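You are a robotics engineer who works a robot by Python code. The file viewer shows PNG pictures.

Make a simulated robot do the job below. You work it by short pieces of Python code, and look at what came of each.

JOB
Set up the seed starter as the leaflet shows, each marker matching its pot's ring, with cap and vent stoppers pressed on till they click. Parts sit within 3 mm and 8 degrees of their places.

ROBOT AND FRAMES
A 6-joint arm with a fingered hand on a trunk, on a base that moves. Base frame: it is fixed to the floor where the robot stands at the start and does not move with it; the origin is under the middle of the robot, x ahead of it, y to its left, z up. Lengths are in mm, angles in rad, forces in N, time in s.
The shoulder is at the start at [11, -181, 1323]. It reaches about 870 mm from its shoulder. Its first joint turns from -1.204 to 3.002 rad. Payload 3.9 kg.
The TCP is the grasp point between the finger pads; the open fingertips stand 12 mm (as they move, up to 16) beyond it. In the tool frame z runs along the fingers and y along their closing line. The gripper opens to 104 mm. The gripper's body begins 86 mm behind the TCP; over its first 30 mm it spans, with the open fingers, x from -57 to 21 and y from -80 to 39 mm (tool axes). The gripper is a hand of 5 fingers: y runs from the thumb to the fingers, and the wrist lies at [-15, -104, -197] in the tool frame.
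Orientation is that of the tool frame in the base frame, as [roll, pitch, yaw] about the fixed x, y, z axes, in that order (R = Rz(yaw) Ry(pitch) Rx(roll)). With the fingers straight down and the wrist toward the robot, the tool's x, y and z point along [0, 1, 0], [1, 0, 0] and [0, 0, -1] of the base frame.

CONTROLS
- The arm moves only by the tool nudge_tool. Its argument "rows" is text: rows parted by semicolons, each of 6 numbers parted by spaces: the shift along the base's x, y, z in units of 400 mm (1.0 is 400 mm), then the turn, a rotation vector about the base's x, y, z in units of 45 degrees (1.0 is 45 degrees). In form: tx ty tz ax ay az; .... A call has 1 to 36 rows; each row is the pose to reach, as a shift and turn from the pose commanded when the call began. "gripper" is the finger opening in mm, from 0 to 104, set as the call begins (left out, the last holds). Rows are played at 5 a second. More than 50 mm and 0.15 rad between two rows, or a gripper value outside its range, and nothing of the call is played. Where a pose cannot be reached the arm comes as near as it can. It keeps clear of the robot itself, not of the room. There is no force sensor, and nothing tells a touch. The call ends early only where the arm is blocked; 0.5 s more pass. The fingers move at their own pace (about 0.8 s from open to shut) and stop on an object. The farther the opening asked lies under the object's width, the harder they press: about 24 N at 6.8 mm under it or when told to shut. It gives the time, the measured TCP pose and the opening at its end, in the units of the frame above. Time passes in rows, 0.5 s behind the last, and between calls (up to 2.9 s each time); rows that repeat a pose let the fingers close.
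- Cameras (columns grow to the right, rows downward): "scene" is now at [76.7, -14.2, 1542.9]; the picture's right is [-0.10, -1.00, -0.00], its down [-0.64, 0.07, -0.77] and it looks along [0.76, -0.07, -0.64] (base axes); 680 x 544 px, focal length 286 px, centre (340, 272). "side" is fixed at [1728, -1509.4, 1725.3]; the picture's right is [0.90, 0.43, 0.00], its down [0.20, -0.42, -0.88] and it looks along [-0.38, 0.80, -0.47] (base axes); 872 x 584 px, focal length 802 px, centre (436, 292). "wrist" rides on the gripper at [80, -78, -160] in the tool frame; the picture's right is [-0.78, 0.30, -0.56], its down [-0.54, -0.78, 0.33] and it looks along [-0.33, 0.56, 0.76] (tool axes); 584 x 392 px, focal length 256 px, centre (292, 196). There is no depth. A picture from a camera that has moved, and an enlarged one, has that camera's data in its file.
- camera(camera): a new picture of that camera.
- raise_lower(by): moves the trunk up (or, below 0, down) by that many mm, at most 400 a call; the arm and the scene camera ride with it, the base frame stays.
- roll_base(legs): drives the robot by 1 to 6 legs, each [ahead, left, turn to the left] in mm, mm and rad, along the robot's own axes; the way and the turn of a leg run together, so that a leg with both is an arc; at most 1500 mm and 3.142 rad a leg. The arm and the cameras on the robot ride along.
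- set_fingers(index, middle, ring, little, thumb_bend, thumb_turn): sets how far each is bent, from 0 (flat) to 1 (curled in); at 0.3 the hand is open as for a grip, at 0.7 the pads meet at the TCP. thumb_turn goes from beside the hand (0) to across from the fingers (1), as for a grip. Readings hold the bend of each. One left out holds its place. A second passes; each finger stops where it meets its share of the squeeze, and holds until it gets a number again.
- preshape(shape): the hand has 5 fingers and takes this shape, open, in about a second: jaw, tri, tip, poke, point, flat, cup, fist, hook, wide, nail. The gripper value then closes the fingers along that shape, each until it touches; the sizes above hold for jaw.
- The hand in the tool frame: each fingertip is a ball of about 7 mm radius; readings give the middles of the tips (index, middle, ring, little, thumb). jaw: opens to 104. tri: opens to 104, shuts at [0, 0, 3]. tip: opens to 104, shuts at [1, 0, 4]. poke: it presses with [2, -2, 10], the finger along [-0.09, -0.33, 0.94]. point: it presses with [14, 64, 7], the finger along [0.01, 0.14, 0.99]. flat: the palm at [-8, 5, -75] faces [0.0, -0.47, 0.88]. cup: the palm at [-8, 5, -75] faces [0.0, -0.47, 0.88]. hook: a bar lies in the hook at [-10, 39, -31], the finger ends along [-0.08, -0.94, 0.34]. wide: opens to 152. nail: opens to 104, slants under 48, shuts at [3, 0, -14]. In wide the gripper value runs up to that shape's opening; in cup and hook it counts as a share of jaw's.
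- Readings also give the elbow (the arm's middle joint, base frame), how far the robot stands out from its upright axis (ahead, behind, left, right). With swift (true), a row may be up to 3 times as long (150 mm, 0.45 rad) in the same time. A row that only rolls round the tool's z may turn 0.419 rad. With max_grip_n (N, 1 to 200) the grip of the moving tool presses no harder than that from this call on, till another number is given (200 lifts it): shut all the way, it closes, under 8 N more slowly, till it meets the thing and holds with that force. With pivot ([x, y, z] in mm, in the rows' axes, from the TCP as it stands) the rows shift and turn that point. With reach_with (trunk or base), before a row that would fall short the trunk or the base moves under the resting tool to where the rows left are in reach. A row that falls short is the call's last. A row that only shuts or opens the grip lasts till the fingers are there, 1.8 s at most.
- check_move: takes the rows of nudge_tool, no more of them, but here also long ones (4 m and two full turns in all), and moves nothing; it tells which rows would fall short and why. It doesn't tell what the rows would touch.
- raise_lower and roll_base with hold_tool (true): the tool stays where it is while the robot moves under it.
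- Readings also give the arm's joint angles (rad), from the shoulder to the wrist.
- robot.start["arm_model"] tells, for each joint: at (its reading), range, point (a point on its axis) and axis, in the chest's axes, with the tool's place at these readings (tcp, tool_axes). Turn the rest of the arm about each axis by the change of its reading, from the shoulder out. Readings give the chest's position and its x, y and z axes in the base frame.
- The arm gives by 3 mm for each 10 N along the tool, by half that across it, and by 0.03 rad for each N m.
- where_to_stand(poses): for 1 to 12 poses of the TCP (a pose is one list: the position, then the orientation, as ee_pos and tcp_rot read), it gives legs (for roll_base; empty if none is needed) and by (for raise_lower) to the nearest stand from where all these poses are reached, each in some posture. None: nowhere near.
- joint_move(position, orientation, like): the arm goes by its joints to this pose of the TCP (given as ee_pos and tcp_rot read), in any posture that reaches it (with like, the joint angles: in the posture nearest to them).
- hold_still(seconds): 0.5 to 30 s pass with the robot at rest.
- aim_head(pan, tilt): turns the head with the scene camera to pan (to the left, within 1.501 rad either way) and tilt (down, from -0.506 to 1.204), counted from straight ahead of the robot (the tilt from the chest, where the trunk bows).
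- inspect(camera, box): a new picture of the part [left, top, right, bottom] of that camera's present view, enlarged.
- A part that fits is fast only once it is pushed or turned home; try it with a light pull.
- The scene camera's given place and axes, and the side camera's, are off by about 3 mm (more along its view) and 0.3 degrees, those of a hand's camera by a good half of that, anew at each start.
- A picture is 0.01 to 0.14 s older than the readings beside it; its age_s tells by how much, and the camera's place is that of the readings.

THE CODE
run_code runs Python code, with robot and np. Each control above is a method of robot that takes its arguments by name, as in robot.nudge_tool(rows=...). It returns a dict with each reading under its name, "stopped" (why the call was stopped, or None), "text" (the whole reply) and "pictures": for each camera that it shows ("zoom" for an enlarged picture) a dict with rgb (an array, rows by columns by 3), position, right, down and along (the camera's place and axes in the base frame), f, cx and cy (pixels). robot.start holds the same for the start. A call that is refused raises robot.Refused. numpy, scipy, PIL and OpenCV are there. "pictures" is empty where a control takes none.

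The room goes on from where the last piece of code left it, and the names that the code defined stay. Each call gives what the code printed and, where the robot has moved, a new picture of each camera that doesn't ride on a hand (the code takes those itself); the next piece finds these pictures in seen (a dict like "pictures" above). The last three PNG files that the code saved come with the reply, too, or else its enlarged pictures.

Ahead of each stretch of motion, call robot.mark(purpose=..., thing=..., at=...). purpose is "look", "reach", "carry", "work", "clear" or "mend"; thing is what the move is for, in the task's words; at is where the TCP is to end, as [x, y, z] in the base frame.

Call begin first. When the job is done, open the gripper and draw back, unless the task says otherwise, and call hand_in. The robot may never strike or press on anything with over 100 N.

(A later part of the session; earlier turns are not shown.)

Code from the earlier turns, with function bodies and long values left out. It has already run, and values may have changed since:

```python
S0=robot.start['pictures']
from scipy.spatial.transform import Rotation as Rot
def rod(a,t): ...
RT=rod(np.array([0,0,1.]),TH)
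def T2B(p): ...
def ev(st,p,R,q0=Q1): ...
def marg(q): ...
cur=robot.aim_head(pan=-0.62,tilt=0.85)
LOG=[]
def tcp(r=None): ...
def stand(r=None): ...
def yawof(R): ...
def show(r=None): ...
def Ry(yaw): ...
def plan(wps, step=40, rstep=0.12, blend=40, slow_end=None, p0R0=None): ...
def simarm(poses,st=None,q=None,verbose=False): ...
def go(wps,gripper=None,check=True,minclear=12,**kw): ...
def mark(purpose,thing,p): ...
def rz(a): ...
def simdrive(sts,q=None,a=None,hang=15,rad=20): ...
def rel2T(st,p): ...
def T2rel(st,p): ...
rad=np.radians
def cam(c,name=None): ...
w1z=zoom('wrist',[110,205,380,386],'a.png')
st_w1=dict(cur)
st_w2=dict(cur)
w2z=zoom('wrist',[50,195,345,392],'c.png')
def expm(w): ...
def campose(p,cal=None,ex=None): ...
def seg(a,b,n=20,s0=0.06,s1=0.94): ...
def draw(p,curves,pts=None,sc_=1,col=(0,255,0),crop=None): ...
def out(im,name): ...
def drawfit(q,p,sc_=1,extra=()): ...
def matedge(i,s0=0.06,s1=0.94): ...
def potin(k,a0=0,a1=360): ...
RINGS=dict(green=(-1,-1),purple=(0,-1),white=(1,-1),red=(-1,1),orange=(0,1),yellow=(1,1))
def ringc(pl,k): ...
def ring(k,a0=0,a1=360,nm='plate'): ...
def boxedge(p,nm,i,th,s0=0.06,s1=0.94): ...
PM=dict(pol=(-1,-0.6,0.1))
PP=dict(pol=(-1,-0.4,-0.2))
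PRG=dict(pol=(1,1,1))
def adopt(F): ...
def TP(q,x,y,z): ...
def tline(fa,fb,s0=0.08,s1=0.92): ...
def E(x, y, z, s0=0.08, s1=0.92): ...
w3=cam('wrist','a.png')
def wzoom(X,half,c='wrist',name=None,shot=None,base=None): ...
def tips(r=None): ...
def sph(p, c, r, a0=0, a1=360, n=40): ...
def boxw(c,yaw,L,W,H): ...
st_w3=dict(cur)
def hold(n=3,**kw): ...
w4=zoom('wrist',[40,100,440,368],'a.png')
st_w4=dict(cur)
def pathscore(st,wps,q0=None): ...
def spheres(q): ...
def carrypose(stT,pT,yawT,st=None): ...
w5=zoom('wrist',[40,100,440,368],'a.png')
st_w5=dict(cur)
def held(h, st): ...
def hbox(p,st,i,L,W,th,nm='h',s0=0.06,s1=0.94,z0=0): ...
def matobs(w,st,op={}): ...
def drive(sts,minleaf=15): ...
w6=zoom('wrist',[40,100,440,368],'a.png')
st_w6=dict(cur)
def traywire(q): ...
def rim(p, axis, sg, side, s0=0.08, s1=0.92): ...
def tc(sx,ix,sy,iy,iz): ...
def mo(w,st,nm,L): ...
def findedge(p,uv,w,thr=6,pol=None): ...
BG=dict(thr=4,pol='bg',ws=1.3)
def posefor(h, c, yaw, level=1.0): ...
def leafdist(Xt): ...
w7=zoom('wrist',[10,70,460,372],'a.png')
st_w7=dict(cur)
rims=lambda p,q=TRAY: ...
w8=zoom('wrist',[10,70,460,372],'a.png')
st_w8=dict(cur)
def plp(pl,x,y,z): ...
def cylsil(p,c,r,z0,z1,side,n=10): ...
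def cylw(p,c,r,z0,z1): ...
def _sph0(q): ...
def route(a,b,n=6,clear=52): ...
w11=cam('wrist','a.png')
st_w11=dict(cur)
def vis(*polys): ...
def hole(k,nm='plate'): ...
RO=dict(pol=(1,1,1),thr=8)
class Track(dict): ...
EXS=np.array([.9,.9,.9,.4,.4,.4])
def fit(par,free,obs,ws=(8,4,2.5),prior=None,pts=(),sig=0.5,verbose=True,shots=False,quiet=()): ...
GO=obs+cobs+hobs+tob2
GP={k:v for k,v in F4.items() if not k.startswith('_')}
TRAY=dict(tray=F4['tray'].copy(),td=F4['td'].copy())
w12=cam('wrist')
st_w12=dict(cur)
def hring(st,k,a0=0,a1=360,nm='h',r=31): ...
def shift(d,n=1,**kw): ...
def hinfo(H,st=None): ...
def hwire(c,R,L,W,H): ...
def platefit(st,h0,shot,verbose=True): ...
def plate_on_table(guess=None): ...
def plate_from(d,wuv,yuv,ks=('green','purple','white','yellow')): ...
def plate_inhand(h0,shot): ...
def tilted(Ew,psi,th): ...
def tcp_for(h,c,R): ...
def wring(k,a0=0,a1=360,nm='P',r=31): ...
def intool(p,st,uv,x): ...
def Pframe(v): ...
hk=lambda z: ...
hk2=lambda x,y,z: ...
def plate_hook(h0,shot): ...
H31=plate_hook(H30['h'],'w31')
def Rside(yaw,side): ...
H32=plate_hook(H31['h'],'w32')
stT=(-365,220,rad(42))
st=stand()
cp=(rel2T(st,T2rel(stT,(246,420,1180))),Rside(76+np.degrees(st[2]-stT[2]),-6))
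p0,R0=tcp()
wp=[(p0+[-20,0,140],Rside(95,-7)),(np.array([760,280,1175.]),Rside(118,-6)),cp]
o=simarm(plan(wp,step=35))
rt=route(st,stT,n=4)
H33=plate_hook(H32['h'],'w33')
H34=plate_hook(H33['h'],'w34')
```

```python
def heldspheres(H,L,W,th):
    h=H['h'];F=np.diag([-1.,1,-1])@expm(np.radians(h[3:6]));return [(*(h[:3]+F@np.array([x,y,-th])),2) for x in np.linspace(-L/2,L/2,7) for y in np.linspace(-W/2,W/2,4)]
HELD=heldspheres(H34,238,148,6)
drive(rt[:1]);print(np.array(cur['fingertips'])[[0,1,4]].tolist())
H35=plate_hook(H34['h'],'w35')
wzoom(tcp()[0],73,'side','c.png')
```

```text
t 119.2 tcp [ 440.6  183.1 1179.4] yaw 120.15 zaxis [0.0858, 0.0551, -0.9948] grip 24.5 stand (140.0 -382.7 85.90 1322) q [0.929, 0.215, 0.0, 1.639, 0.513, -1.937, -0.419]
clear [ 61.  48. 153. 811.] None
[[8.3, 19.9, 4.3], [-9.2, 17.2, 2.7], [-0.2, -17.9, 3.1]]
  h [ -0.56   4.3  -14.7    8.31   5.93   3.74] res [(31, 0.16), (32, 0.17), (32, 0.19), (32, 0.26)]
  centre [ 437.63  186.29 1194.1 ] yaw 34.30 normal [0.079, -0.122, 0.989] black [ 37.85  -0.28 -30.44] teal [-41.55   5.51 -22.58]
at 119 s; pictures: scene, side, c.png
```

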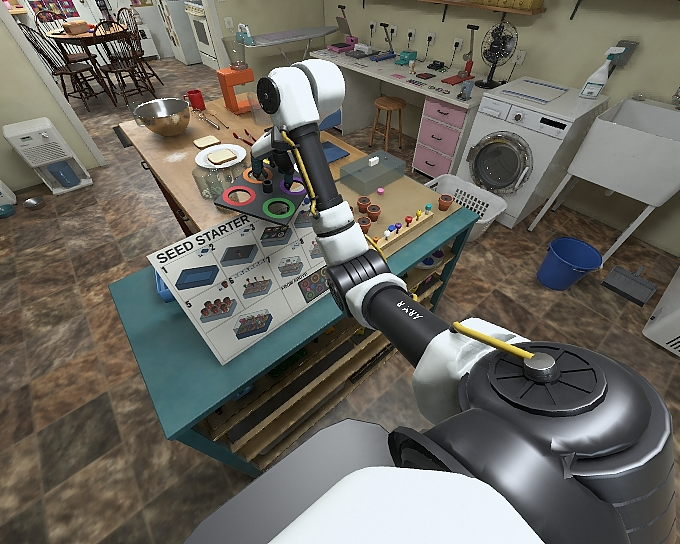

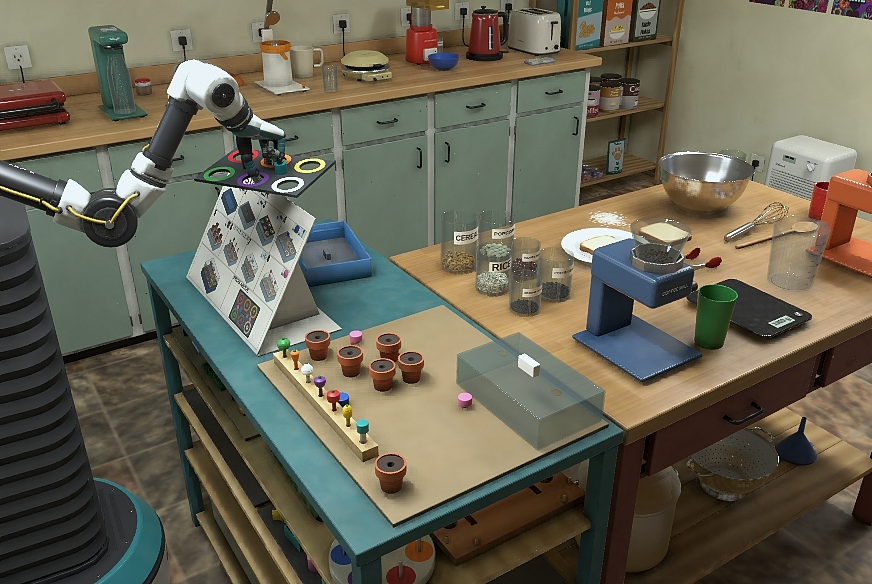

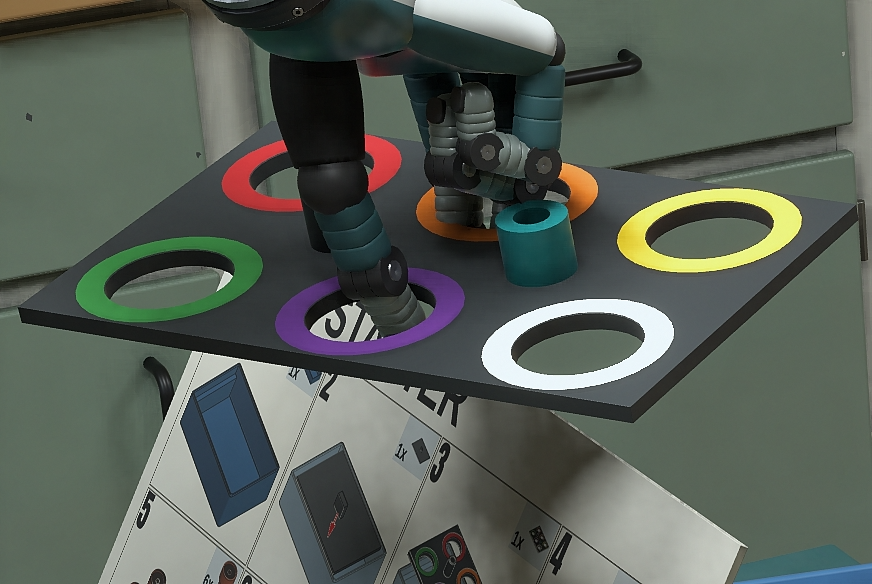

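```python
r=robot.camera(camera='wrist');print({k:v for k,v in r.items() if k not in('pictures','text')});print(cur['ee_pos'],cur['tcp_rot'])
for nm,p_,st_ in [('H34',H34['b'],LOG[-2]),('H35',H35['b'],cur),('H33',H33['b'],LOG[-3]),('w6',w6,st_w6),('w5',w5,st_w5),('w8',w8,st_w8)]:
    t,R=tcp(st_);o,Rc=campose(p_,np.zeros(6));print(nm,R.T@(o-t),(R.T@Rc[:,2]).round(4).tolist())
out(np.hstack([H34['b']['rgb'],H35['b']['rgb']]),'a.png')
```

```text
{'stopped': None, 'taken': ''}
[754.2, -281.8, 1179.4] [3.137, 0.102, 3.116]
H34 [  79.71  -80.03 -158.42] [-0.3317, 0.5561, 0.762]
H35 [  81.29  -77.57 -161.98] [-0.3349, 0.5547, 0.7616]
H33 [  80.48  -79.71 -158.13] [-0.3359, 0.5552, 0.7609]
w6 [  79.35  -79.09 -160.12] [-0.333, 0.5573, 0.7606]
w5 [  80.05  -77.01 -160.58] [-0.3319, 0.5566, 0.7616]
w8 [  78.97  -79.82 -160.09] [-0.3312, 0.5564, 0.7621]
at 119 s; pictures: a.png
```

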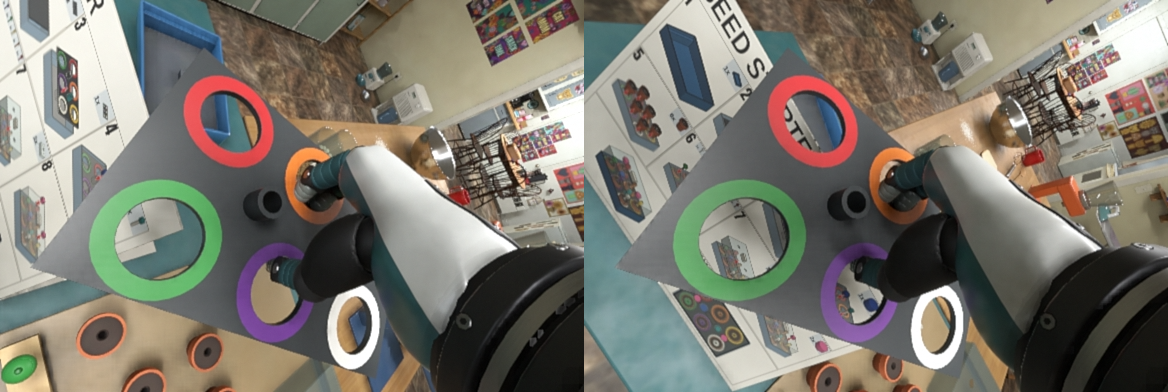

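```python
pairs=[(S0['wrist']|{'cam':'wrist'},robot.start),(w1z,st_w1),(w2z,st_w2),(w3,st_w3),(w4,st_w4),(w5,st_w5),(w6,st_w6),(w7,st_w7),(w8,st_w8),(w11,st_w11),(w12,st_w12),(H35['b'],cur),(H34['b'],LOG[-2]),(H33['b'],LOG[-3])]
os_=[];Rs_=[]
for p_,st_ in pairs:
    t,R=tcp(st_);o,Rc=campose(p_,np.zeros(6));os_.append(R.T@(o-t));Rs_.append(R.T@Rc)
os_=np.array(os_);RCT=Rot.from_matrix(np.array(Rs_)).mean().as_matrix();print(os_.mean(0),os_.std(0),np.array([Rot.from_matrix(RCT.T@r).as_rotvec()*1e3 for r in Rs_]).std(0),RCT.round(4).tolist())
OCT=np.array([80.,-78.3,-160.])
def true_from(p,r):
    o,Rc=campose(p,np.zeros(6),np.zeros(6));R=Rc@RCT.T;t=o-R@OCT
    r=dict(r);r.setdefault('raw',(r['ee_pos'],r['tcp_rot']));r['ee_pos']=T2B(t).tolist();r['tcp_rot']=Rot.from_matrix(RT@R).as_euler('xyz').tolist();return r
NSHOT=[100]
def upd(r):
    global cur,WB
    if r.get('stopped'): print('STOPPED:',r['stopped'])
    WB=cam('wrist');NSHOT[0]+=1;WB['shot']='w%d'%NSHOT[0]
    cur=true_from(WB,{k:v for k,v in r.items() if k!='pictures'});LOG.append(cur);return cur
upd(cur);show()
H35=plate_hook(H34['h'],'w35');HELD=heldspheres(H35,238,148,6)
drive(rt[1:]);print(np.array(cur['fingertips'])[[0,1,4]].tolist())
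H36=plate_hook(H35['h'],'w36')
out(np.hstack([H35['b']['rgb'],H36['b']['rgb']]),'a.png')
```

```text
[  79.81  -78.37 -159.45] [0.73 1.06 1.15] [1.19 1.43 0.82] [[-0.7766, -0.5343, -0.3337], [0.2957, -0.7769, 0.5559], [-0.5563, 0.3331, 0.7613]]
t 119.2 tcp [ 439.3  182.9 1181.3] yaw 120.15 zaxis [0.0881, 0.0545, -0.9946] grip 24.5 stand (140.0 -382.7 85.90 1322) q [0.929, 0.215, 0.0, 1.639, 0.513, -1.937, -0.419]
  h [ -1.62   3.8  -12.71   8.41   6.03   3.73] res [(31, 0.15), (32, 0.18), (32, 0.18), (32, 0.26)]
  centre [ 437.63  186.29 1194.09] yaw 34.30 normal [0.079, -0.122, 0.989] black [ 36.77  -0.8  -28.51] teal [-42.62   4.99 -20.52]
t 125.5 tcp [ 240.7  417.9 1180.2] yaw 76.26 zaxis [0.1, -0.0213, -0.9948] grip 23.3 stand (-367.5 218.6 42.02 1322) q [0.929, 0.215, 0.0, 1.641, 0.515, -1.939, -0.419]
clear [ 50.  48. 155. 298.] None
[[8.3, 19.9, 4.3], [-9.2, 17.2, 2.7], [0.3, -17.2, 2.8]]
  h [ -1.87   4.08 -13.07   8.84   7.86   4.01] res [(32, 0.14), (32, 0.2), (32, 0.24), (31, 0.24)]
  centre [ 242.22  421.67 1193.36] yaw -9.15 normal [0.003, -0.157, 0.988] black [ 35.96  -0.89 -30.04] teal [-43.09   5.5  -19.59]
at 126 s; pictures: scene, side, a.png
```

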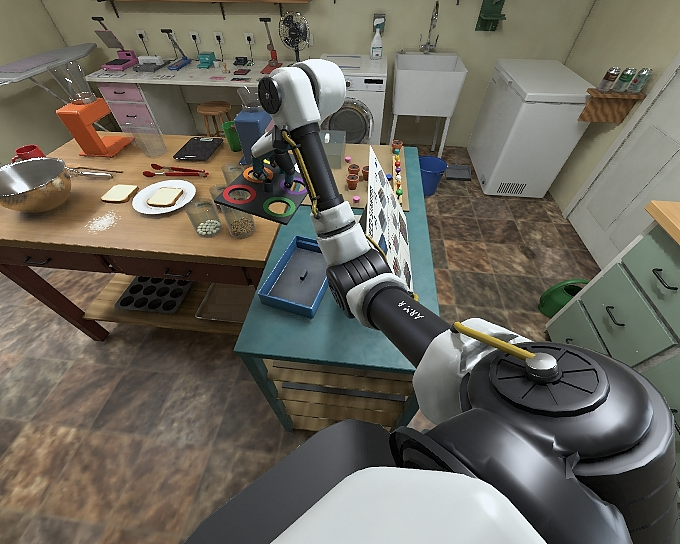

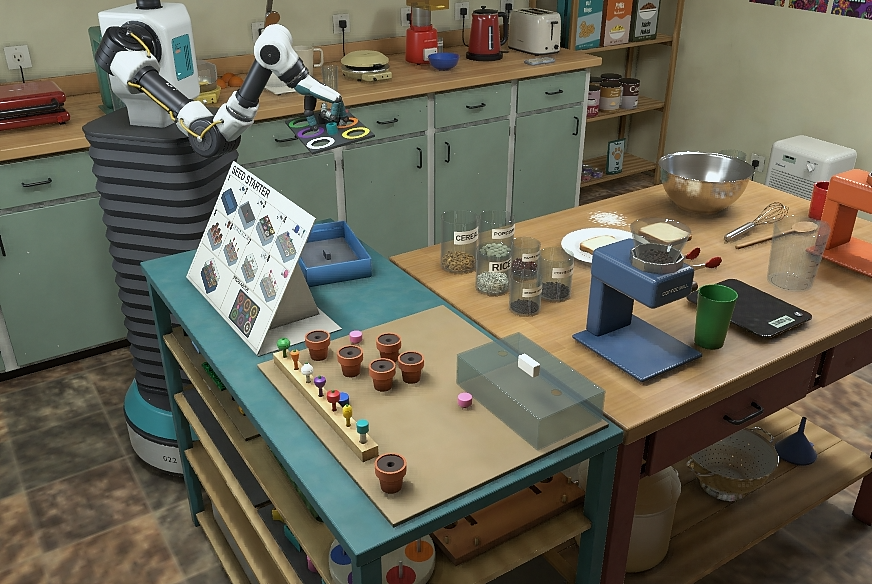

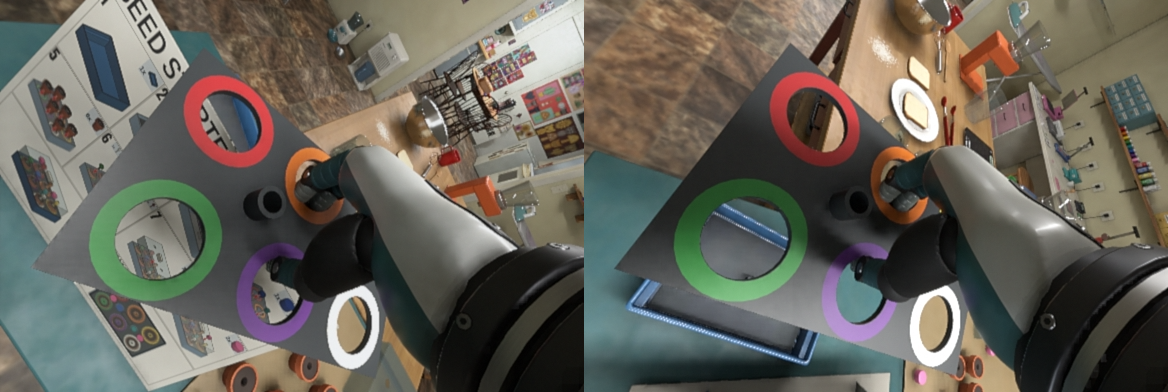

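```python
import inspect, time
show()
H37=plate_hook(H36['h'],'s37')
w=H37['b'];out(draw(w,traywire(TRAY),sc_=2),'w.png')
s=cam('scene');out(draw(s,traywire(TRAY),sc_=2),'s.png')
d=cam('side');z=wzoom([246,394,1000],150,'side',base=d);out(draw(z,traywire(TRAY)),'d.png')
print(np.array(cur['fingertips']), cur['bend'])
print(RO,PRG,PP,PM,BG,EXS)
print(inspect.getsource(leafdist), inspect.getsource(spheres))
```

```text
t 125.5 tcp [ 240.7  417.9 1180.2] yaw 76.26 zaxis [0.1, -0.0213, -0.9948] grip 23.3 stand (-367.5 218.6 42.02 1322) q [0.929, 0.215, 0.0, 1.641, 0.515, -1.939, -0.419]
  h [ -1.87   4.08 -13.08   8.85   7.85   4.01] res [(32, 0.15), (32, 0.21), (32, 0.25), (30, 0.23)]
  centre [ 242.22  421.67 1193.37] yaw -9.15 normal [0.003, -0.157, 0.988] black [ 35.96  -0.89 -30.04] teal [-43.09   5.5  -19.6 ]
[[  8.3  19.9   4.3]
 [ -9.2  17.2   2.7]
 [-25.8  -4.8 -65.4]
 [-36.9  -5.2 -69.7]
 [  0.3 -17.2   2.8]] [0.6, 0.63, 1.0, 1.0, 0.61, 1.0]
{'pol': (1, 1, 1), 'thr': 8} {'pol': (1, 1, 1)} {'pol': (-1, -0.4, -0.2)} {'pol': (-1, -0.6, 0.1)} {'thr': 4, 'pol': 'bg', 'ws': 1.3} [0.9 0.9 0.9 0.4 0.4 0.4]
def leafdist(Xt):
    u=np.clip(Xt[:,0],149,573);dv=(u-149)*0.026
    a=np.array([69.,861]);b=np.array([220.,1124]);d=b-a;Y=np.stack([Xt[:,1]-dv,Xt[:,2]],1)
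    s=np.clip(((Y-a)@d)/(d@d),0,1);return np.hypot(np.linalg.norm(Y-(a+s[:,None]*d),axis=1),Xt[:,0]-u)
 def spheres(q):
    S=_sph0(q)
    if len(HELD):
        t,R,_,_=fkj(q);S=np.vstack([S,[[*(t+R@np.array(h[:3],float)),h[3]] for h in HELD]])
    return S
at 126 s; pictures: w.png, s.png, d.png
```

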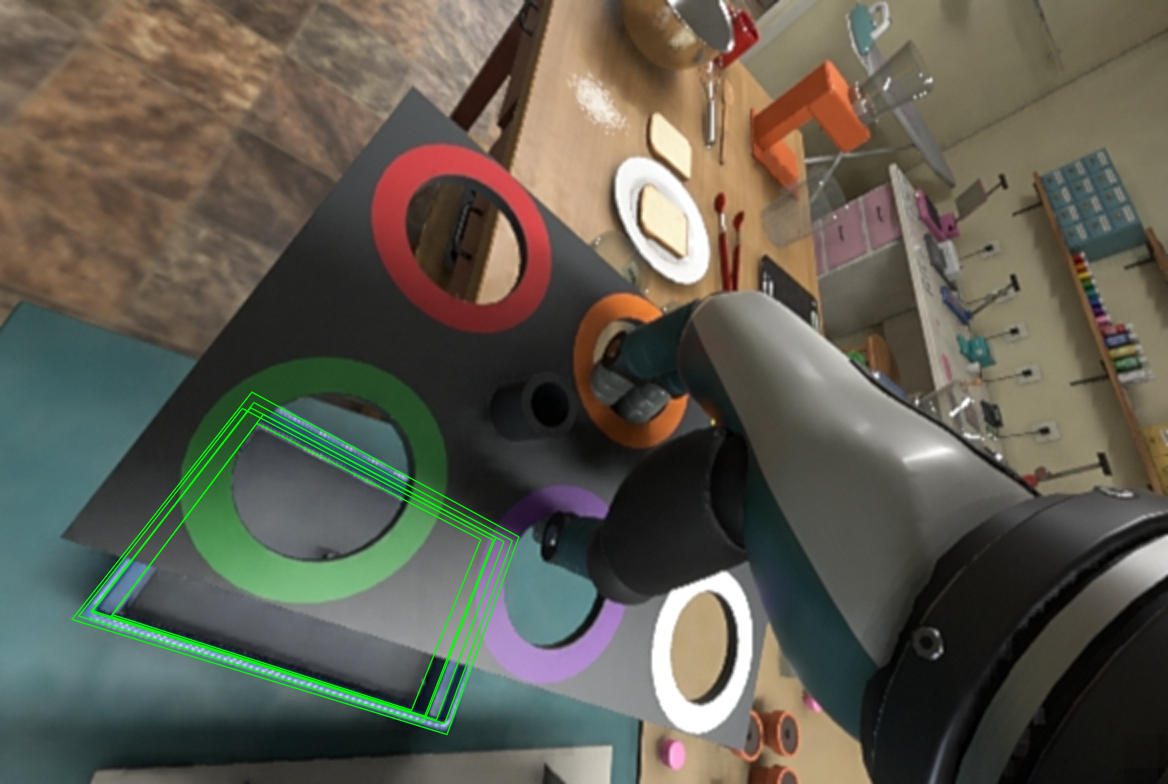

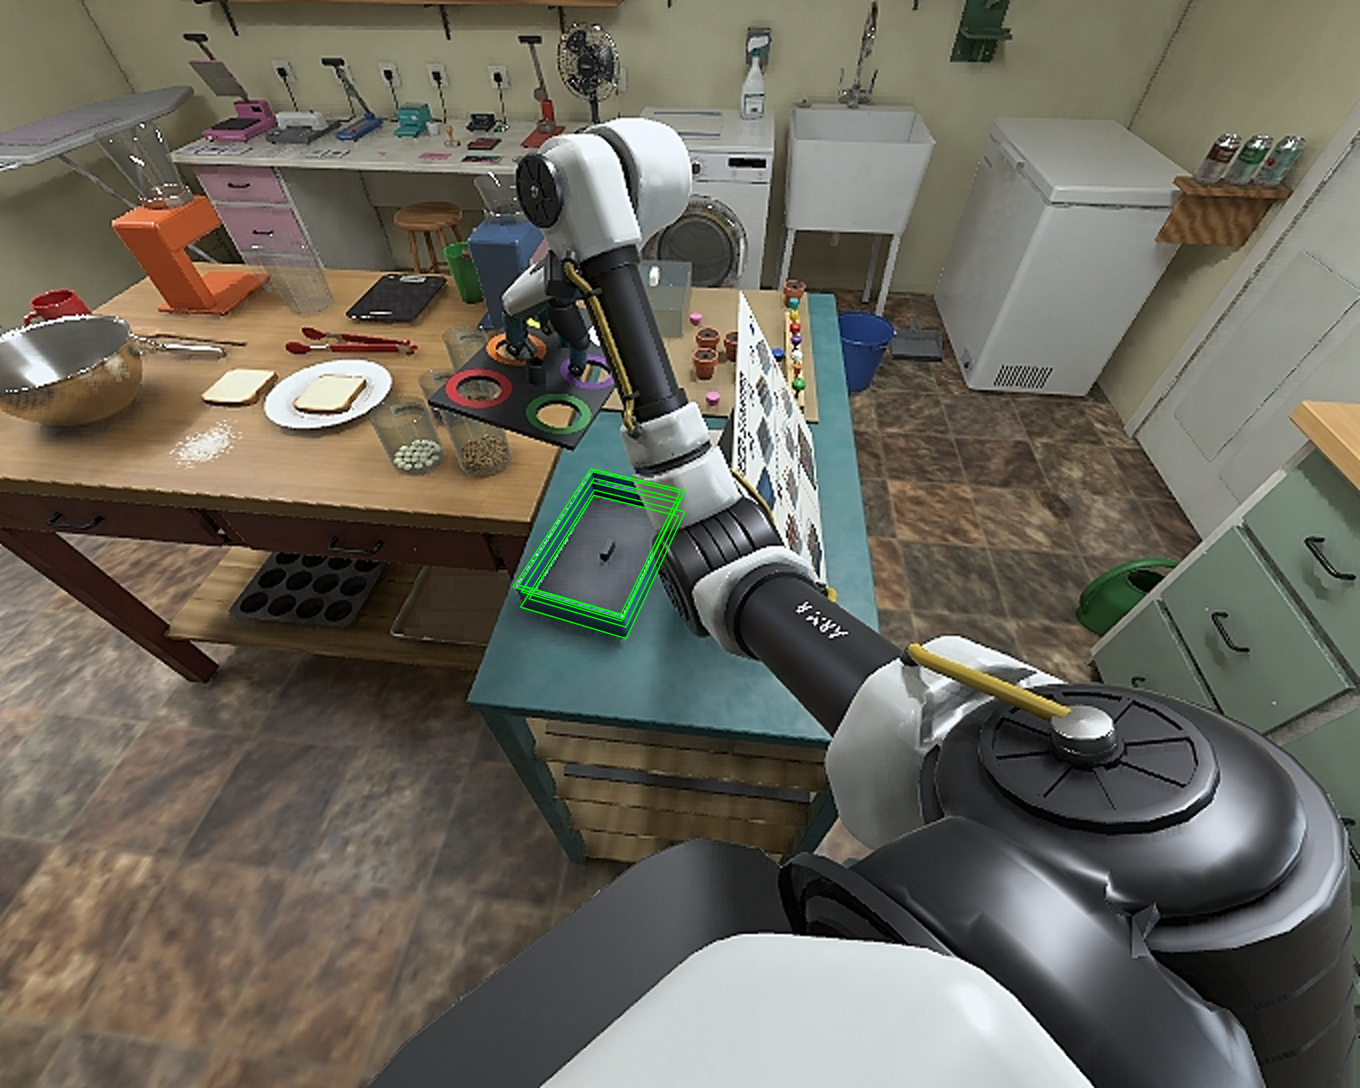

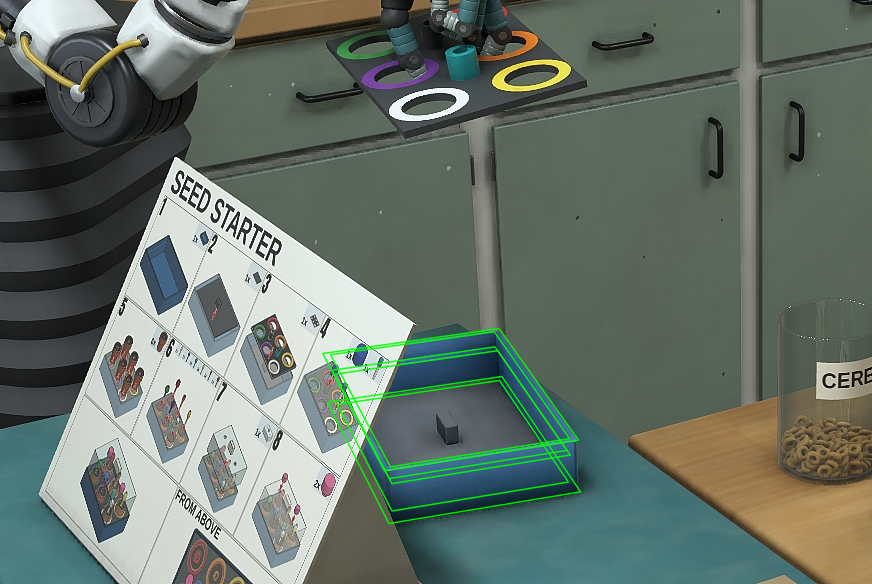

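```python
h=H37['h'];tc=TRAY['tray'];print(TRAY['tray'],TRAY['td'])
c,R=held(h,cur);print('tips in plate frame',((tips()-c)@R)[[0,1,4]].round(1))
for lev in (1.0,0.7):
    for z in (930,899.4):
        p,Rt=posefor(h,[tc[0],tc[1],z],tc[2],lev)
        o=ev(stand(),p,Rt,np.array(cur['joint angles']));print(lev,z,p,Rt[:,2].round(3),yawof(Rt),o[0],o[1],o[2])
p1,R1=posefor(h,[tc[0],tc[1]+15,1080],tc[2]);p2,R2=posefor(h,[tc[0],tc[1],935],tc[2])
print(simarm(plan([(p1,R1),(p2,R2)]),verbose=True))
```

```text
[246.52 393.8  -11.95] [125.25  80.17 908.27 861.   110.45 893.37 864.19  74.17 120.01   2.64]
tips in plate frame [[ -6.5  13.4 -20.8]
 [ 10.3  10.  -16.4]
 [ -1.8 -23.4 -12.7]]
1.0 930 [244.82 388.05 917.54] [ 0.1  -0.18 -0.98] 73.41352486863482 45.39187122071537 20.77258535418568 [ 0.55  0.16  0.    1.38  0.32 -1.44 -0.62]
1.0 899.4 [244.82 388.05 886.94] [ 0.1  -0.18 -0.98] 73.41352486863482 49.72102454744902 16.566709548011502 [ 0.53  0.16  0.    1.3   0.32 -1.35 -0.64]
0.7 930 [244.46 388.74 917.3 ] [ 0.07 -0.13 -0.99] 73.73499281482385 34.66411216736029 26.79671997209178 [ 0.54  0.2   0.    1.39  0.41 -1.42 -0.6 ]
0.7 899.4 [244.46 388.74 886.7 ] [ 0.07 -0.13 -0.99] 73.73499281482385 40.96228868657711 22.523185827154904 [ 0.52  0.19  0.    1.31  0.41 -1.34 -0.64]
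[ 241.  416. 1164.] [ 0.9   0.21  0.    1.61  0.49 -1.91 -0.45] 58
[ 242.  412. 1133.] [ 0.85  0.19  0.    1.59  0.43 -1.88 -0.48] 59
[ 244.  406. 1093.] [ 0.8   0.17  0.    1.56  0.36 -1.83 -0.51] 63
[ 245.  402. 1053.] [ 0.74  0.16  0.    1.52  0.31 -1.77 -0.54] 70
[ 245.  397. 1013.] [ 0.67  0.16  0.    1.5   0.32 -1.68 -0.56] 70
[245. 393. 974.] [ 0.61  0.16  0.    1.46  0.32 -1.58 -0.58] 64
[245. 391. 948.] [ 0.58  0.17  0.    1.43  0.32 -1.52 -0.6 ] 54
[245. 389. 934.] [ 0.56  0.17  0.    1.41  0.32 -1.48 -0.61] 49
[245. 388. 923.] [ 0.55  0.16  0.    1.39  0.32 -1.45 -0.61] 46
(array([45.7 , 21.47,  0.1 ]), array([ 0.55,  0.16,  0.  ,  1.39,  0.32, -1.45, -0.61]))
at 126 s; pictures: none, as the robot has not moved
```

```python
p3,R3=posefor(h,[tc[0],tc[1],905],tc[2]);mark('carry','ring plate',p3)
p1,R1=posefor(h,[tc[0],tc[1]+12,1070],tc[2]);p2,R2=posefor(h,[tc[0],tc[1],932],tc[2])
go([(p1,R1),(p2,R2)],step=28,slow_end=6)
H38=plate_hook(h,'s38');w=H38['b']
def platewire(H,st=None):
    c,R=held(H['h'],st or cur);L=[np.array([c+R@np.array([a*118.8,b*73.8,z]) for a,b in[(-1,-1),(1,-1),(1,1),(-1,1),(-1,-1)]]) for z in (0,-6)];return L
out(draw(w,traywire(TRAY)[:2]+platewire(H38),sc_=2),'w.png')
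s=cam('scene');z=wzoom([246,394,915],65,'scene',base=s);out(draw(z,traywire(TRAY)[:2]+platewire(H38)),'s.png')
d=cam('side');z=wzoom([246,394,915],75,'side',base=d);out(draw(z,traywire(TRAY)[:2]+platewire(H38)),'d.png')
```

```text
t 128.4 tcp [242.6 387.2 919.9] yaw 73.66 zaxis [0.0934, -0.1796, -0.9793] grip 23.7 stand (-367.5 218.5 42.02 1322) q [0.536, 0.171, 0.0, 1.419, 0.325, -1.463, -0.611]
  h [ -1.7    4.3  -13.46   9.63   7.05   3.59] res [(32, 0.17), (30, 0.17), (32, 0.24), (24, 0.27)]
  centre [244.2  393.22 932.64] yaw -12.03 normal [-0.015, -0.012, 1.0] black [ 36.39  -0.55 -29.88] teal [-42.85   5.25 -20.53]
at 128 s; pictures: scene, side, w.png, s.png, d.png
```

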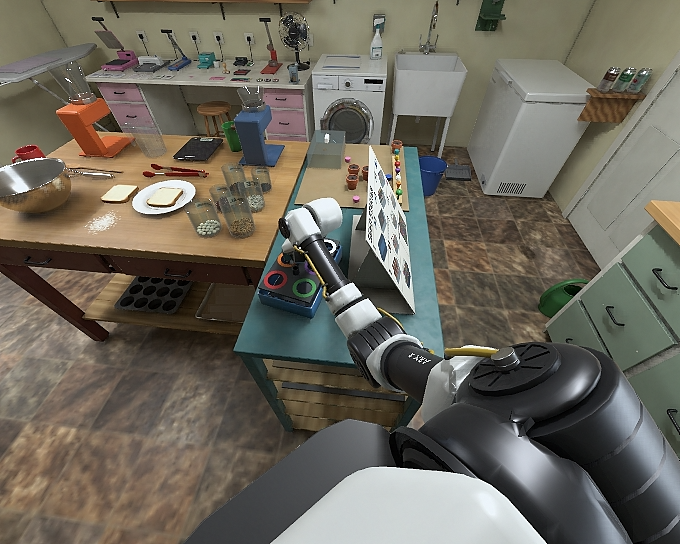

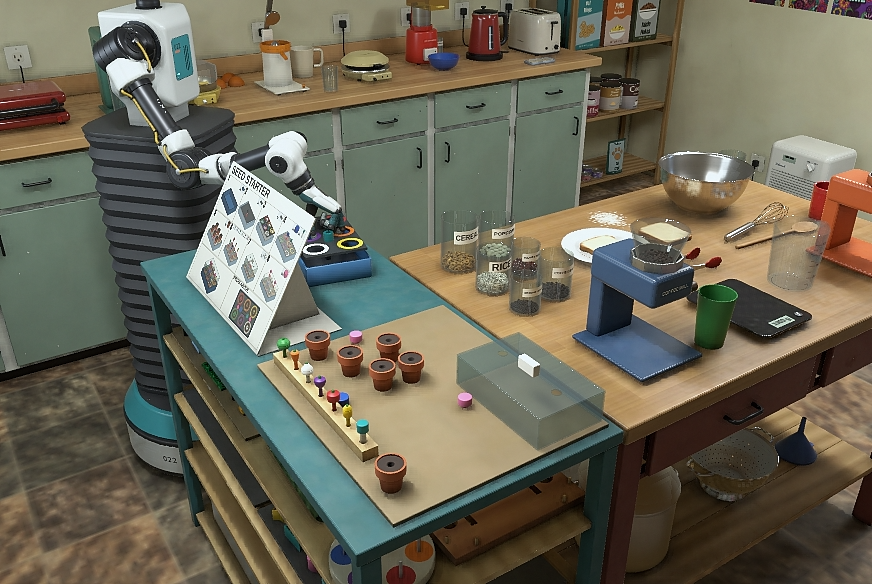

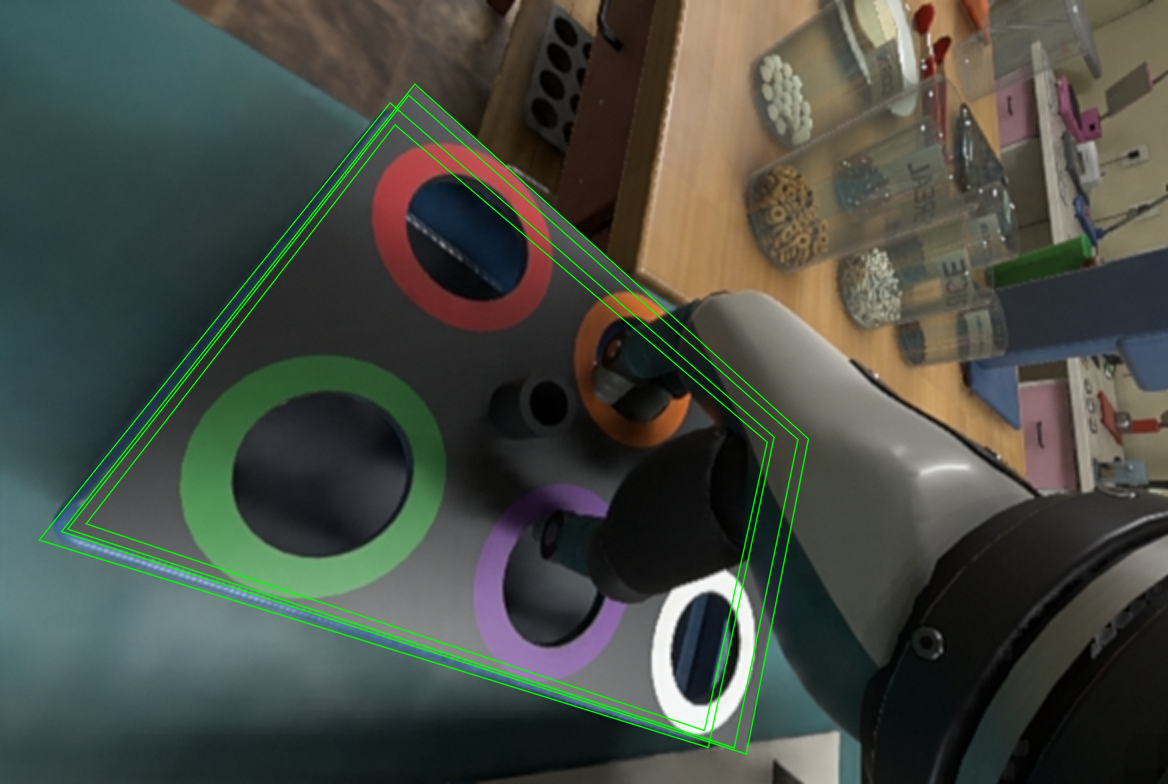

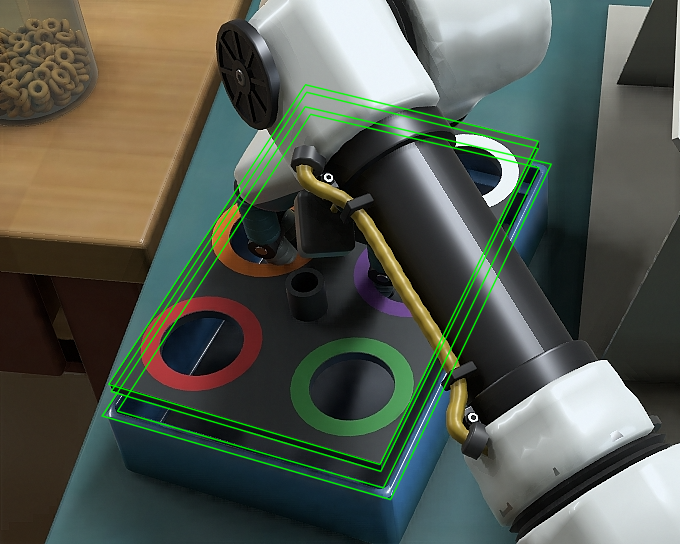

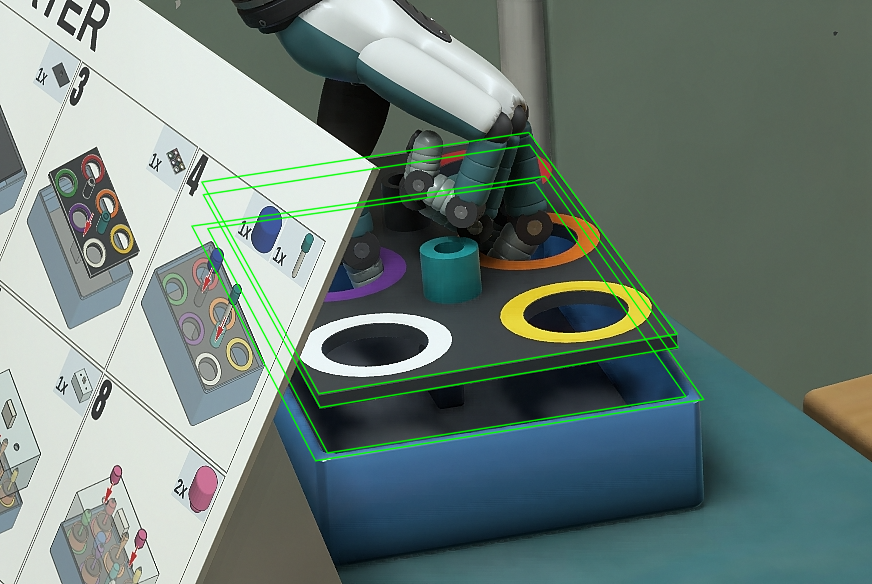

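```python
def P_from(H,st=None):
    c,R=held(H['h'],st or cur);e=Rot.from_matrix(R).as_euler('ZYX',degrees=True);return np.r_[c,e]
def relfit(P0,tag,show_=True):
    w=cam('wrist');s=cam('scene');d=cam('side');c,R=Pframe(P0);o=[]
    w['shot']='w'+tag
    for k,a,b,half in [('green',0,360,110),('red',0,360,75),('orange',130,250,70),('purple',120,250,80),('white',0,360,60)]:
        z=wzoom(c+R@np.array([RINGS[k][0]*80,RINGS[k][1]*42,0]),half,shot='w'+tag,base=w);o.append((z,wring(k,a,b),RO))
    zs=wzoom([246,394,910],57,'scene',shot='s'+tag,base=s);zd=wzoom([266,394,910],73,'side',shot='d'+tag,base=d)
    o+=[(zs,wring('green'),RO),(zs,wring('red'),RO),(zd,wring('white'),RO),(zd,wring('yellow'),RO)]
    return w,zs,zd,o
P0=P_from(H38);print(P0)
w,zs,zd,o=relfit(P0,'39')
print(GO[:3] and [ (x[0]['cam'],x[2] if len(x)>2 else None) for x in GO][:60])
print(TRAY.keys())
out(zs['rgb'],'s.png');out(zd['rgb'],'d.png');z=wzoom(TP(TRAY,-100,-60,908),110,base=w,shot='w39');out(z['rgb'],'w.png');zw=z
```

```text
[244.2  393.22 932.64 -12.03  -0.7    0.85]
[('wrist', {'pol': (-1, -0.6, 0.1)}), ('wrist', {'pol': (-1, -0.6, 0.1)}), ('wrist', {'pol': (-1, -0.6, 0.1)}), ('wrist', {'pol': (-1, -0.6, 0.1)}), ('side', {'pol': (-1, -0.6, 0.1)}), ('side', {'pol': (-1, -0.6, 0.1)}), ('side', {'pol': (-1, -0.6, 0.1)}), ('side', {'pol': (-1, -0.6, 0.1)}), ('scene', {'pol': (-1, -0.6, 0.1)}), ('scene', {'pol': (-1, -0.6, 0.1)}), ('scene', {'pol': (-1, -0.6, 0.1)}), ('scene', {'pol': (-1, -0.6, 0.1)}), ('scene', {'pol': (-1, -0.6, 0.1)}), ('scene', {'pol': (-1, -0.6, 0.1)}), ('scene', {'pol': (-1, -0.6, 0.1)}), ('wrist', {'pol': (-1, -0.4, -0.2)}), ('wrist', {'pol': (-1, -0.4, -0.2)}), ('side', {'pol': (-1, -0.4, -0.2)}), ('side', {'pol': (-1, -0.4, -0.2)}), ('side', {'pol': (-1, -0.4, -0.2)}),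 ('side', {'pol': (-1, -0.4, -0.2)}), ('side', {'pol': (-1, -0.4, -0.2)}), ('side', {'pol': (-1, -0.4, -0.2)}), ('scene', {'pol': (-1, -0.4, -0.2)}), ('scene', {'pol': (-1, -0.4, -0.2)}), ('scene', {'pol': (-1, -0.4, -0.2)}), ('side', {'pol': (1, 1, 1)}), ('side', {'pol': (1, 1, 1)}), ('side', {'pol': (1, 1, 1)}), ('side', {'pol': (1, 1, 1)}), ('side', {'pol': (1, 1, 1)}), ('side', {'pol': (1, 1, 1)}), ('scene', {'pol': (1, 1, 1)}), ('scene', {'pol': (1, 1, 1)}), ('scene', {'pol': (1, 1, 1)}), ('scene', {'pol': (1, 1, 1)}), ('wrist', {'pol': (1, 1, 1), 'thr': 8}), ('wrist', {'pol': (1, 1, 1), 'thr': 8}), ('wrist', {'pol': (1, 1, 1), 'thr': 8}), ('wrist', {'pol': (1, 1, 1), 'thr': 8}), ('wrist', {'pol': (-1, -0.4, -0.2)}), ('wrist', {'pol': (-1, -0.4, -0.2)}), ('wrist', {'pol': (1, 1, 1), 'thr': 8}), ('wrist', {'pol': (1, 1, 1), 'thr': 8}), ('wrist', {'pol': (1, 1, 1), 'thr': 8}), ('wrist', {'pol': (1, 1, 1), 'thr': 8}), ('wrist', {'pol': (1, 1, 1), 'thr': 8}), ('scene', {'pol': (-1, -0.4, -0.2)}), ('scene', {'pol': (-1, -0.4, -0.2)}), ('scene', {'pol': (-1, -0.4, -0.2)}), ('wrist', {'pol': (-1, -0.6, 0.1)}), ('wrist', {'pol': (-1, -0.6, 0.1)}), ('wrist', {'pol': (-1, -0.6, 0.1)}), ('wrist', {'pol': (-1, -0.6, 0.1)}), ('wrist', {}), ('wrist', {}), ('wrist', {}), ('wrist', {}), ('wrist', {}), ('wrist', {})]
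dict_keys(['tray', 'td'])
at 128 s; pictures: s.png, d.png, w.png
```

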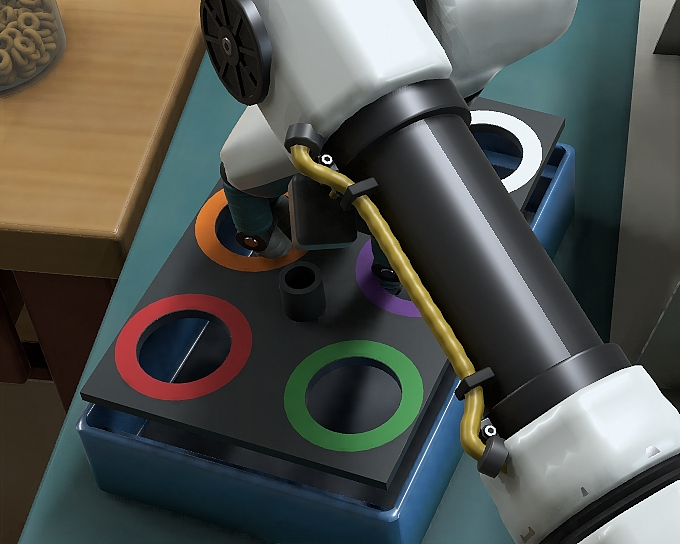

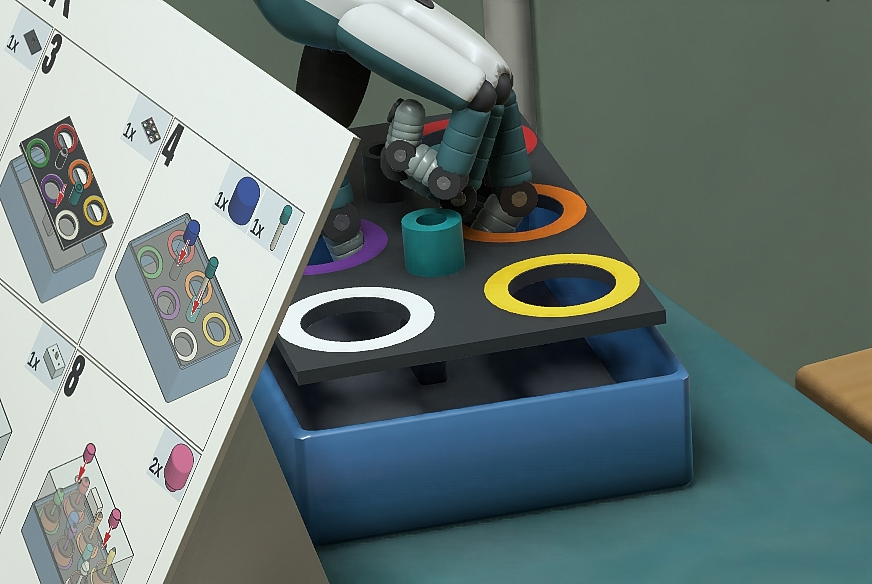

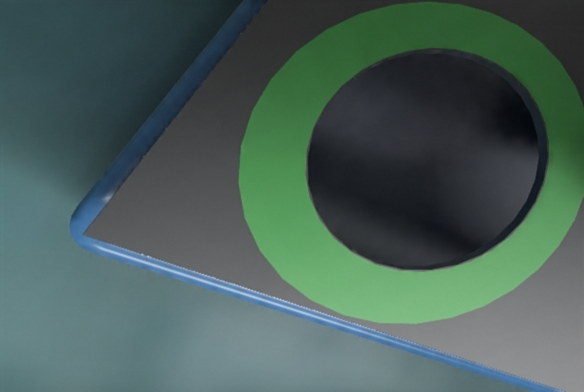

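```python
def tedge(a,b,s0=0.1,s1=0.9): return lambda q:seg(TP(q,*a),TP(q,*b),20,s0,s1)
o2=o+[(zw,rim(zw,'x',-1,1,0.04,0.42),BG),(zw,rim(zw,'y',-1,1,0.06,0.36),BG),
 (zs,tedge((-125.25,80,861),(-125.25,-80,861),0.08,0.75),BG),(zs,rim(zs,'y',-1,-1,0.1,0.9),{}),(zs,tedge((125,-80.17,861),(-125,-80.17,861),0.04,0.2),BG),
 (zd,tedge((125.25,80,861),(125.25,-80,861),0.06,0.9),BG),(zd,rim(zd,'y',1,-1,0.1,0.9),{}),(zd,rim(zd,'x',1,1,0.78,0.96),BG)]
F=fit(dict(P=P0,tray=TRAY['tray'],td=TRAY['td']),['P','tray'],o2,ws=(5,3),shots=True,prior={'tray':(TRAY['tray'],[0.7,0.7,0.3])})
print('plate - tray',F['P'][:2]-F['tray'][:2],F['P'][3]-F['tray'][2])
out(drawfit(zs,F),'s.png');out(drawfit(zd,F),'d.png');out(drawfit(zw,F),'w.png')
```

```text
P [244.58 392.98 932.75 -11.98  -0.73   0.94] +- [0.32, 0.33, 0.07, 0.04, 0.04, 0.05]
tray [246.28 394.16 -11.98] +- [0.32, 0.33, 0.05]
ex_w39 [ 0.25  0.91 -0.91  0.16  0.37 -0.01] +- [0.72, 0.62, 0.7, 0.27, 0.31, 0.21]
ex_s39 [-0.66  0.31  0.35 -0.17 -0.2  -0.29] +- [0.51, 0.53, 0.74, 0.35, 0.35, 0.36]
ex_d39 [ 0.31  0.14 -0.48 -0.02  0.07  0.15] +- [0.23, 0.27, 0.66, 0.39, 0.39, 0.39]
res [(3, (25, 0.47)), (10, (16, 0.33)), (11, (7, 0.39)), (13, (5, 3.29)), (14, (20, 0.74)), (15, (20, 0.77))]
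plate - tray [-1.7  -1.18] 0.00566368716470933
Traceback (most recent call last):
  File "code86", line 7, in <module>
    out(drawfit(zs,F),'s.png');out(drawfit(zd,F),'d.png');out(drawfit(zw,F),'w.png')
        ~~~~~~~^^^^^^
  File "code20", line 96, in drawfit
    cs=[o[1](q) for o in q['_obs'] if o[0] is p]+list(extra);pts=[m[ok] for o,(m,n,ok,sg) in zip(q['_obs'],q['_meas']) if o[0] is p]
                         ~^^^^^^^^
KeyError: '_obs'
at 128 s; pictures: none, as the robot has not moved
```

```python
for k,v in GP.items():
    if not k.startswith('_') and not k.startswith('ex_'): print(k,np.round(v,2))
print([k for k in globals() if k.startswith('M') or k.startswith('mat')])
zt=wzoom(TP(TRAY,0,0,895),30,'side',base=cam('side'))
t=TRAY['tray'];out(draw(zt,boxw([t[0],t[1],886],t[2],32,12,18)+[sph(zt,x,7) for x in tips()[[0,1,4]]]),'d.png')
zz=wzoom(tips()[1],48,base=cam('wrist'));out(draw(zz,[sph(zz,x,7) for x in tips()[[0,1,4]]],sc_=2),'w.png')
```

```text
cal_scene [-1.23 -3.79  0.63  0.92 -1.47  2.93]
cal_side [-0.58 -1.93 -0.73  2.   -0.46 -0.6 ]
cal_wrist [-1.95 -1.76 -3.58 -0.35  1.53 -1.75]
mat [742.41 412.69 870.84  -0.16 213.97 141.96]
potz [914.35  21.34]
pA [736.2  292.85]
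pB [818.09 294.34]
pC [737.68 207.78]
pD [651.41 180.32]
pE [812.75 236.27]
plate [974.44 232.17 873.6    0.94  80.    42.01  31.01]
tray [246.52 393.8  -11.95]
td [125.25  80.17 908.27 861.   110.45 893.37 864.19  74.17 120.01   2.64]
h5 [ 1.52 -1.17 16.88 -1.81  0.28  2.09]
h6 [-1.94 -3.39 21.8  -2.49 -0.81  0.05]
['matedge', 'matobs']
at 128 s; pictures: d.png, w.png
```

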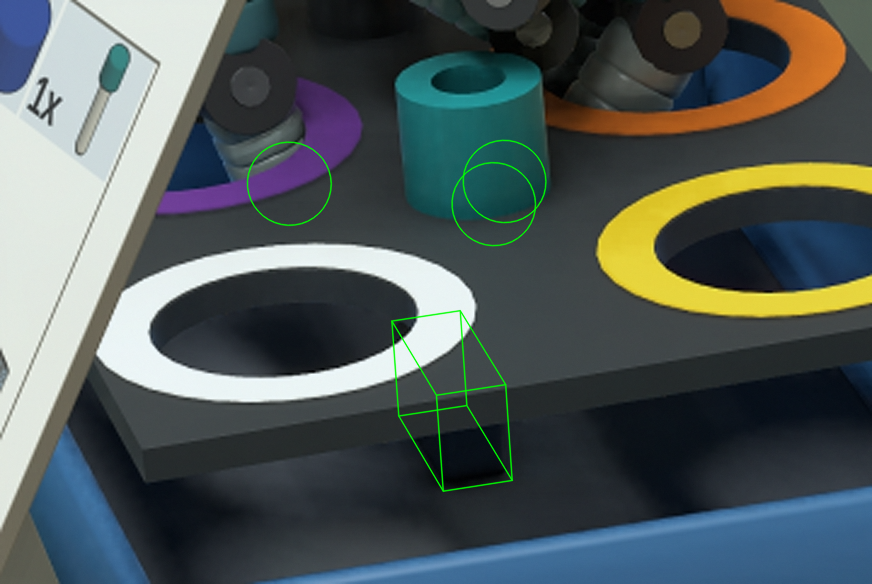

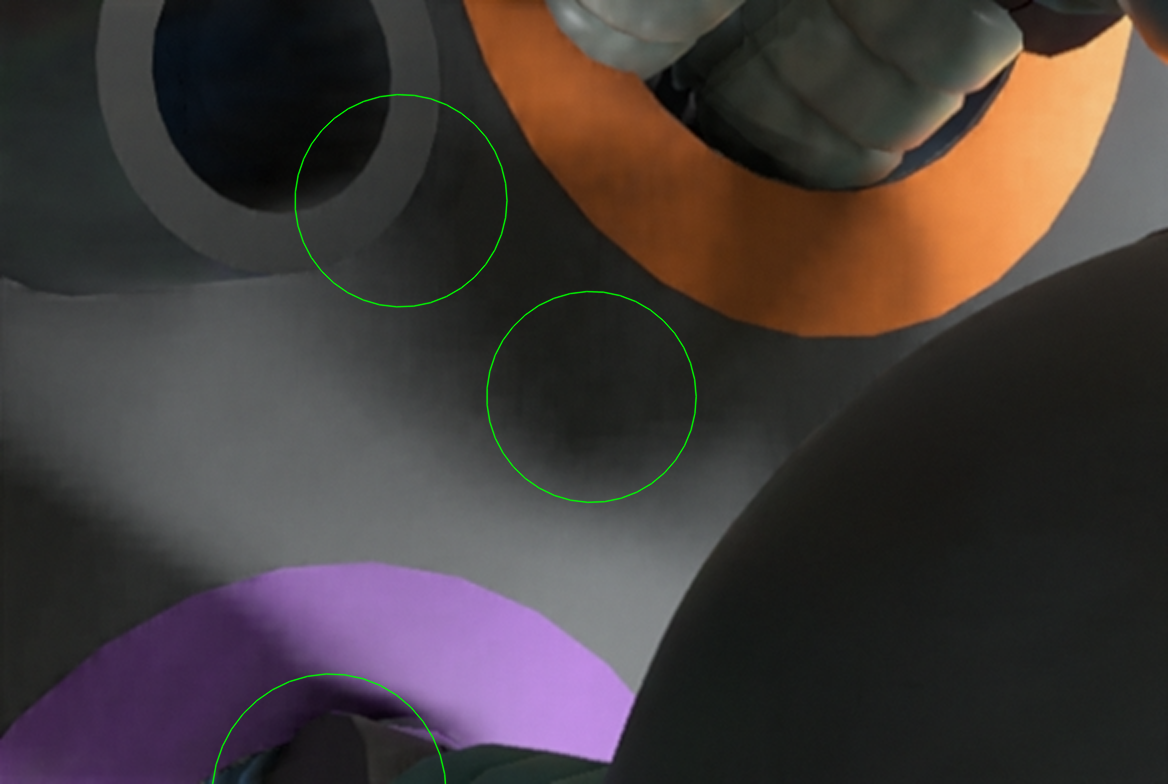

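```python
h=H38['h'];c0,R0=held(h,cur);ct=c0+np.array([1.9,1.0,0]);Rp=rz(rad(-11.98))@rod(np.array([1.,0,0]),rad(2.3))
pa,Ra=tcp_for(h,np.array([ct[0],ct[1],921]),Rp);pb,Rb=tcp_for(h,np.array([ct[0],ct[1],908]),Rp)
go([(pa,Ra),(pb,Rb)],step=7,blend=3,slow_end=3)
H39=plate_hook(h,'s39b');w=H39['b']
P1=P_from(H39);print(P1)
c,R=held(H39['h'],cur);print('tips',(tips()-np.array([*tc[:2],0]))[[0,1,4]]@rz(rad(tc[2])))
zs=wzoom([246,394,910],57,'scene');zd=wzoom([266,394,910],73,'side');zw=wzoom(TP(TRAY,-100,-60,908),110,base=w)
out(zs['rgb'],'s.png');out(zd['rgb'],'d.png');out(draw(w,[],sc_=2),'w.png')
```

```text
t 129.9 tcp [243.8 389.1 897.9] yaw 73.64 zaxis [0.0908, -0.1526, -0.9841] grip 24.2 stand (-367.5 218.5 42.02 1322) q [0.518, 0.176, 0.0, 1.367, 0.354, -1.381, -0.627]
  h [ -1.59   4.17 -13.73  10.09   6.01   3.36] res [(31, 0.17), (31, 0.15), (32, 0.27), (25, 0.27)]
  centre [245.19 394.79 911.15] yaw -12.31 normal [-0.033, -0.043, 0.999] black [ 36.81  -0.58 -29.44] teal [-42.61   4.81 -21.53]
[245.19 394.79 911.15 -12.31  -1.3    2.8 ]
tips [[ -8.58  14.83 891.61]
 [  9.04  10.07 895.21]
 [ -2.55 -22.28 897.67]]
at 130 s; pictures: scene, side, s.png, d.png, w.png
```

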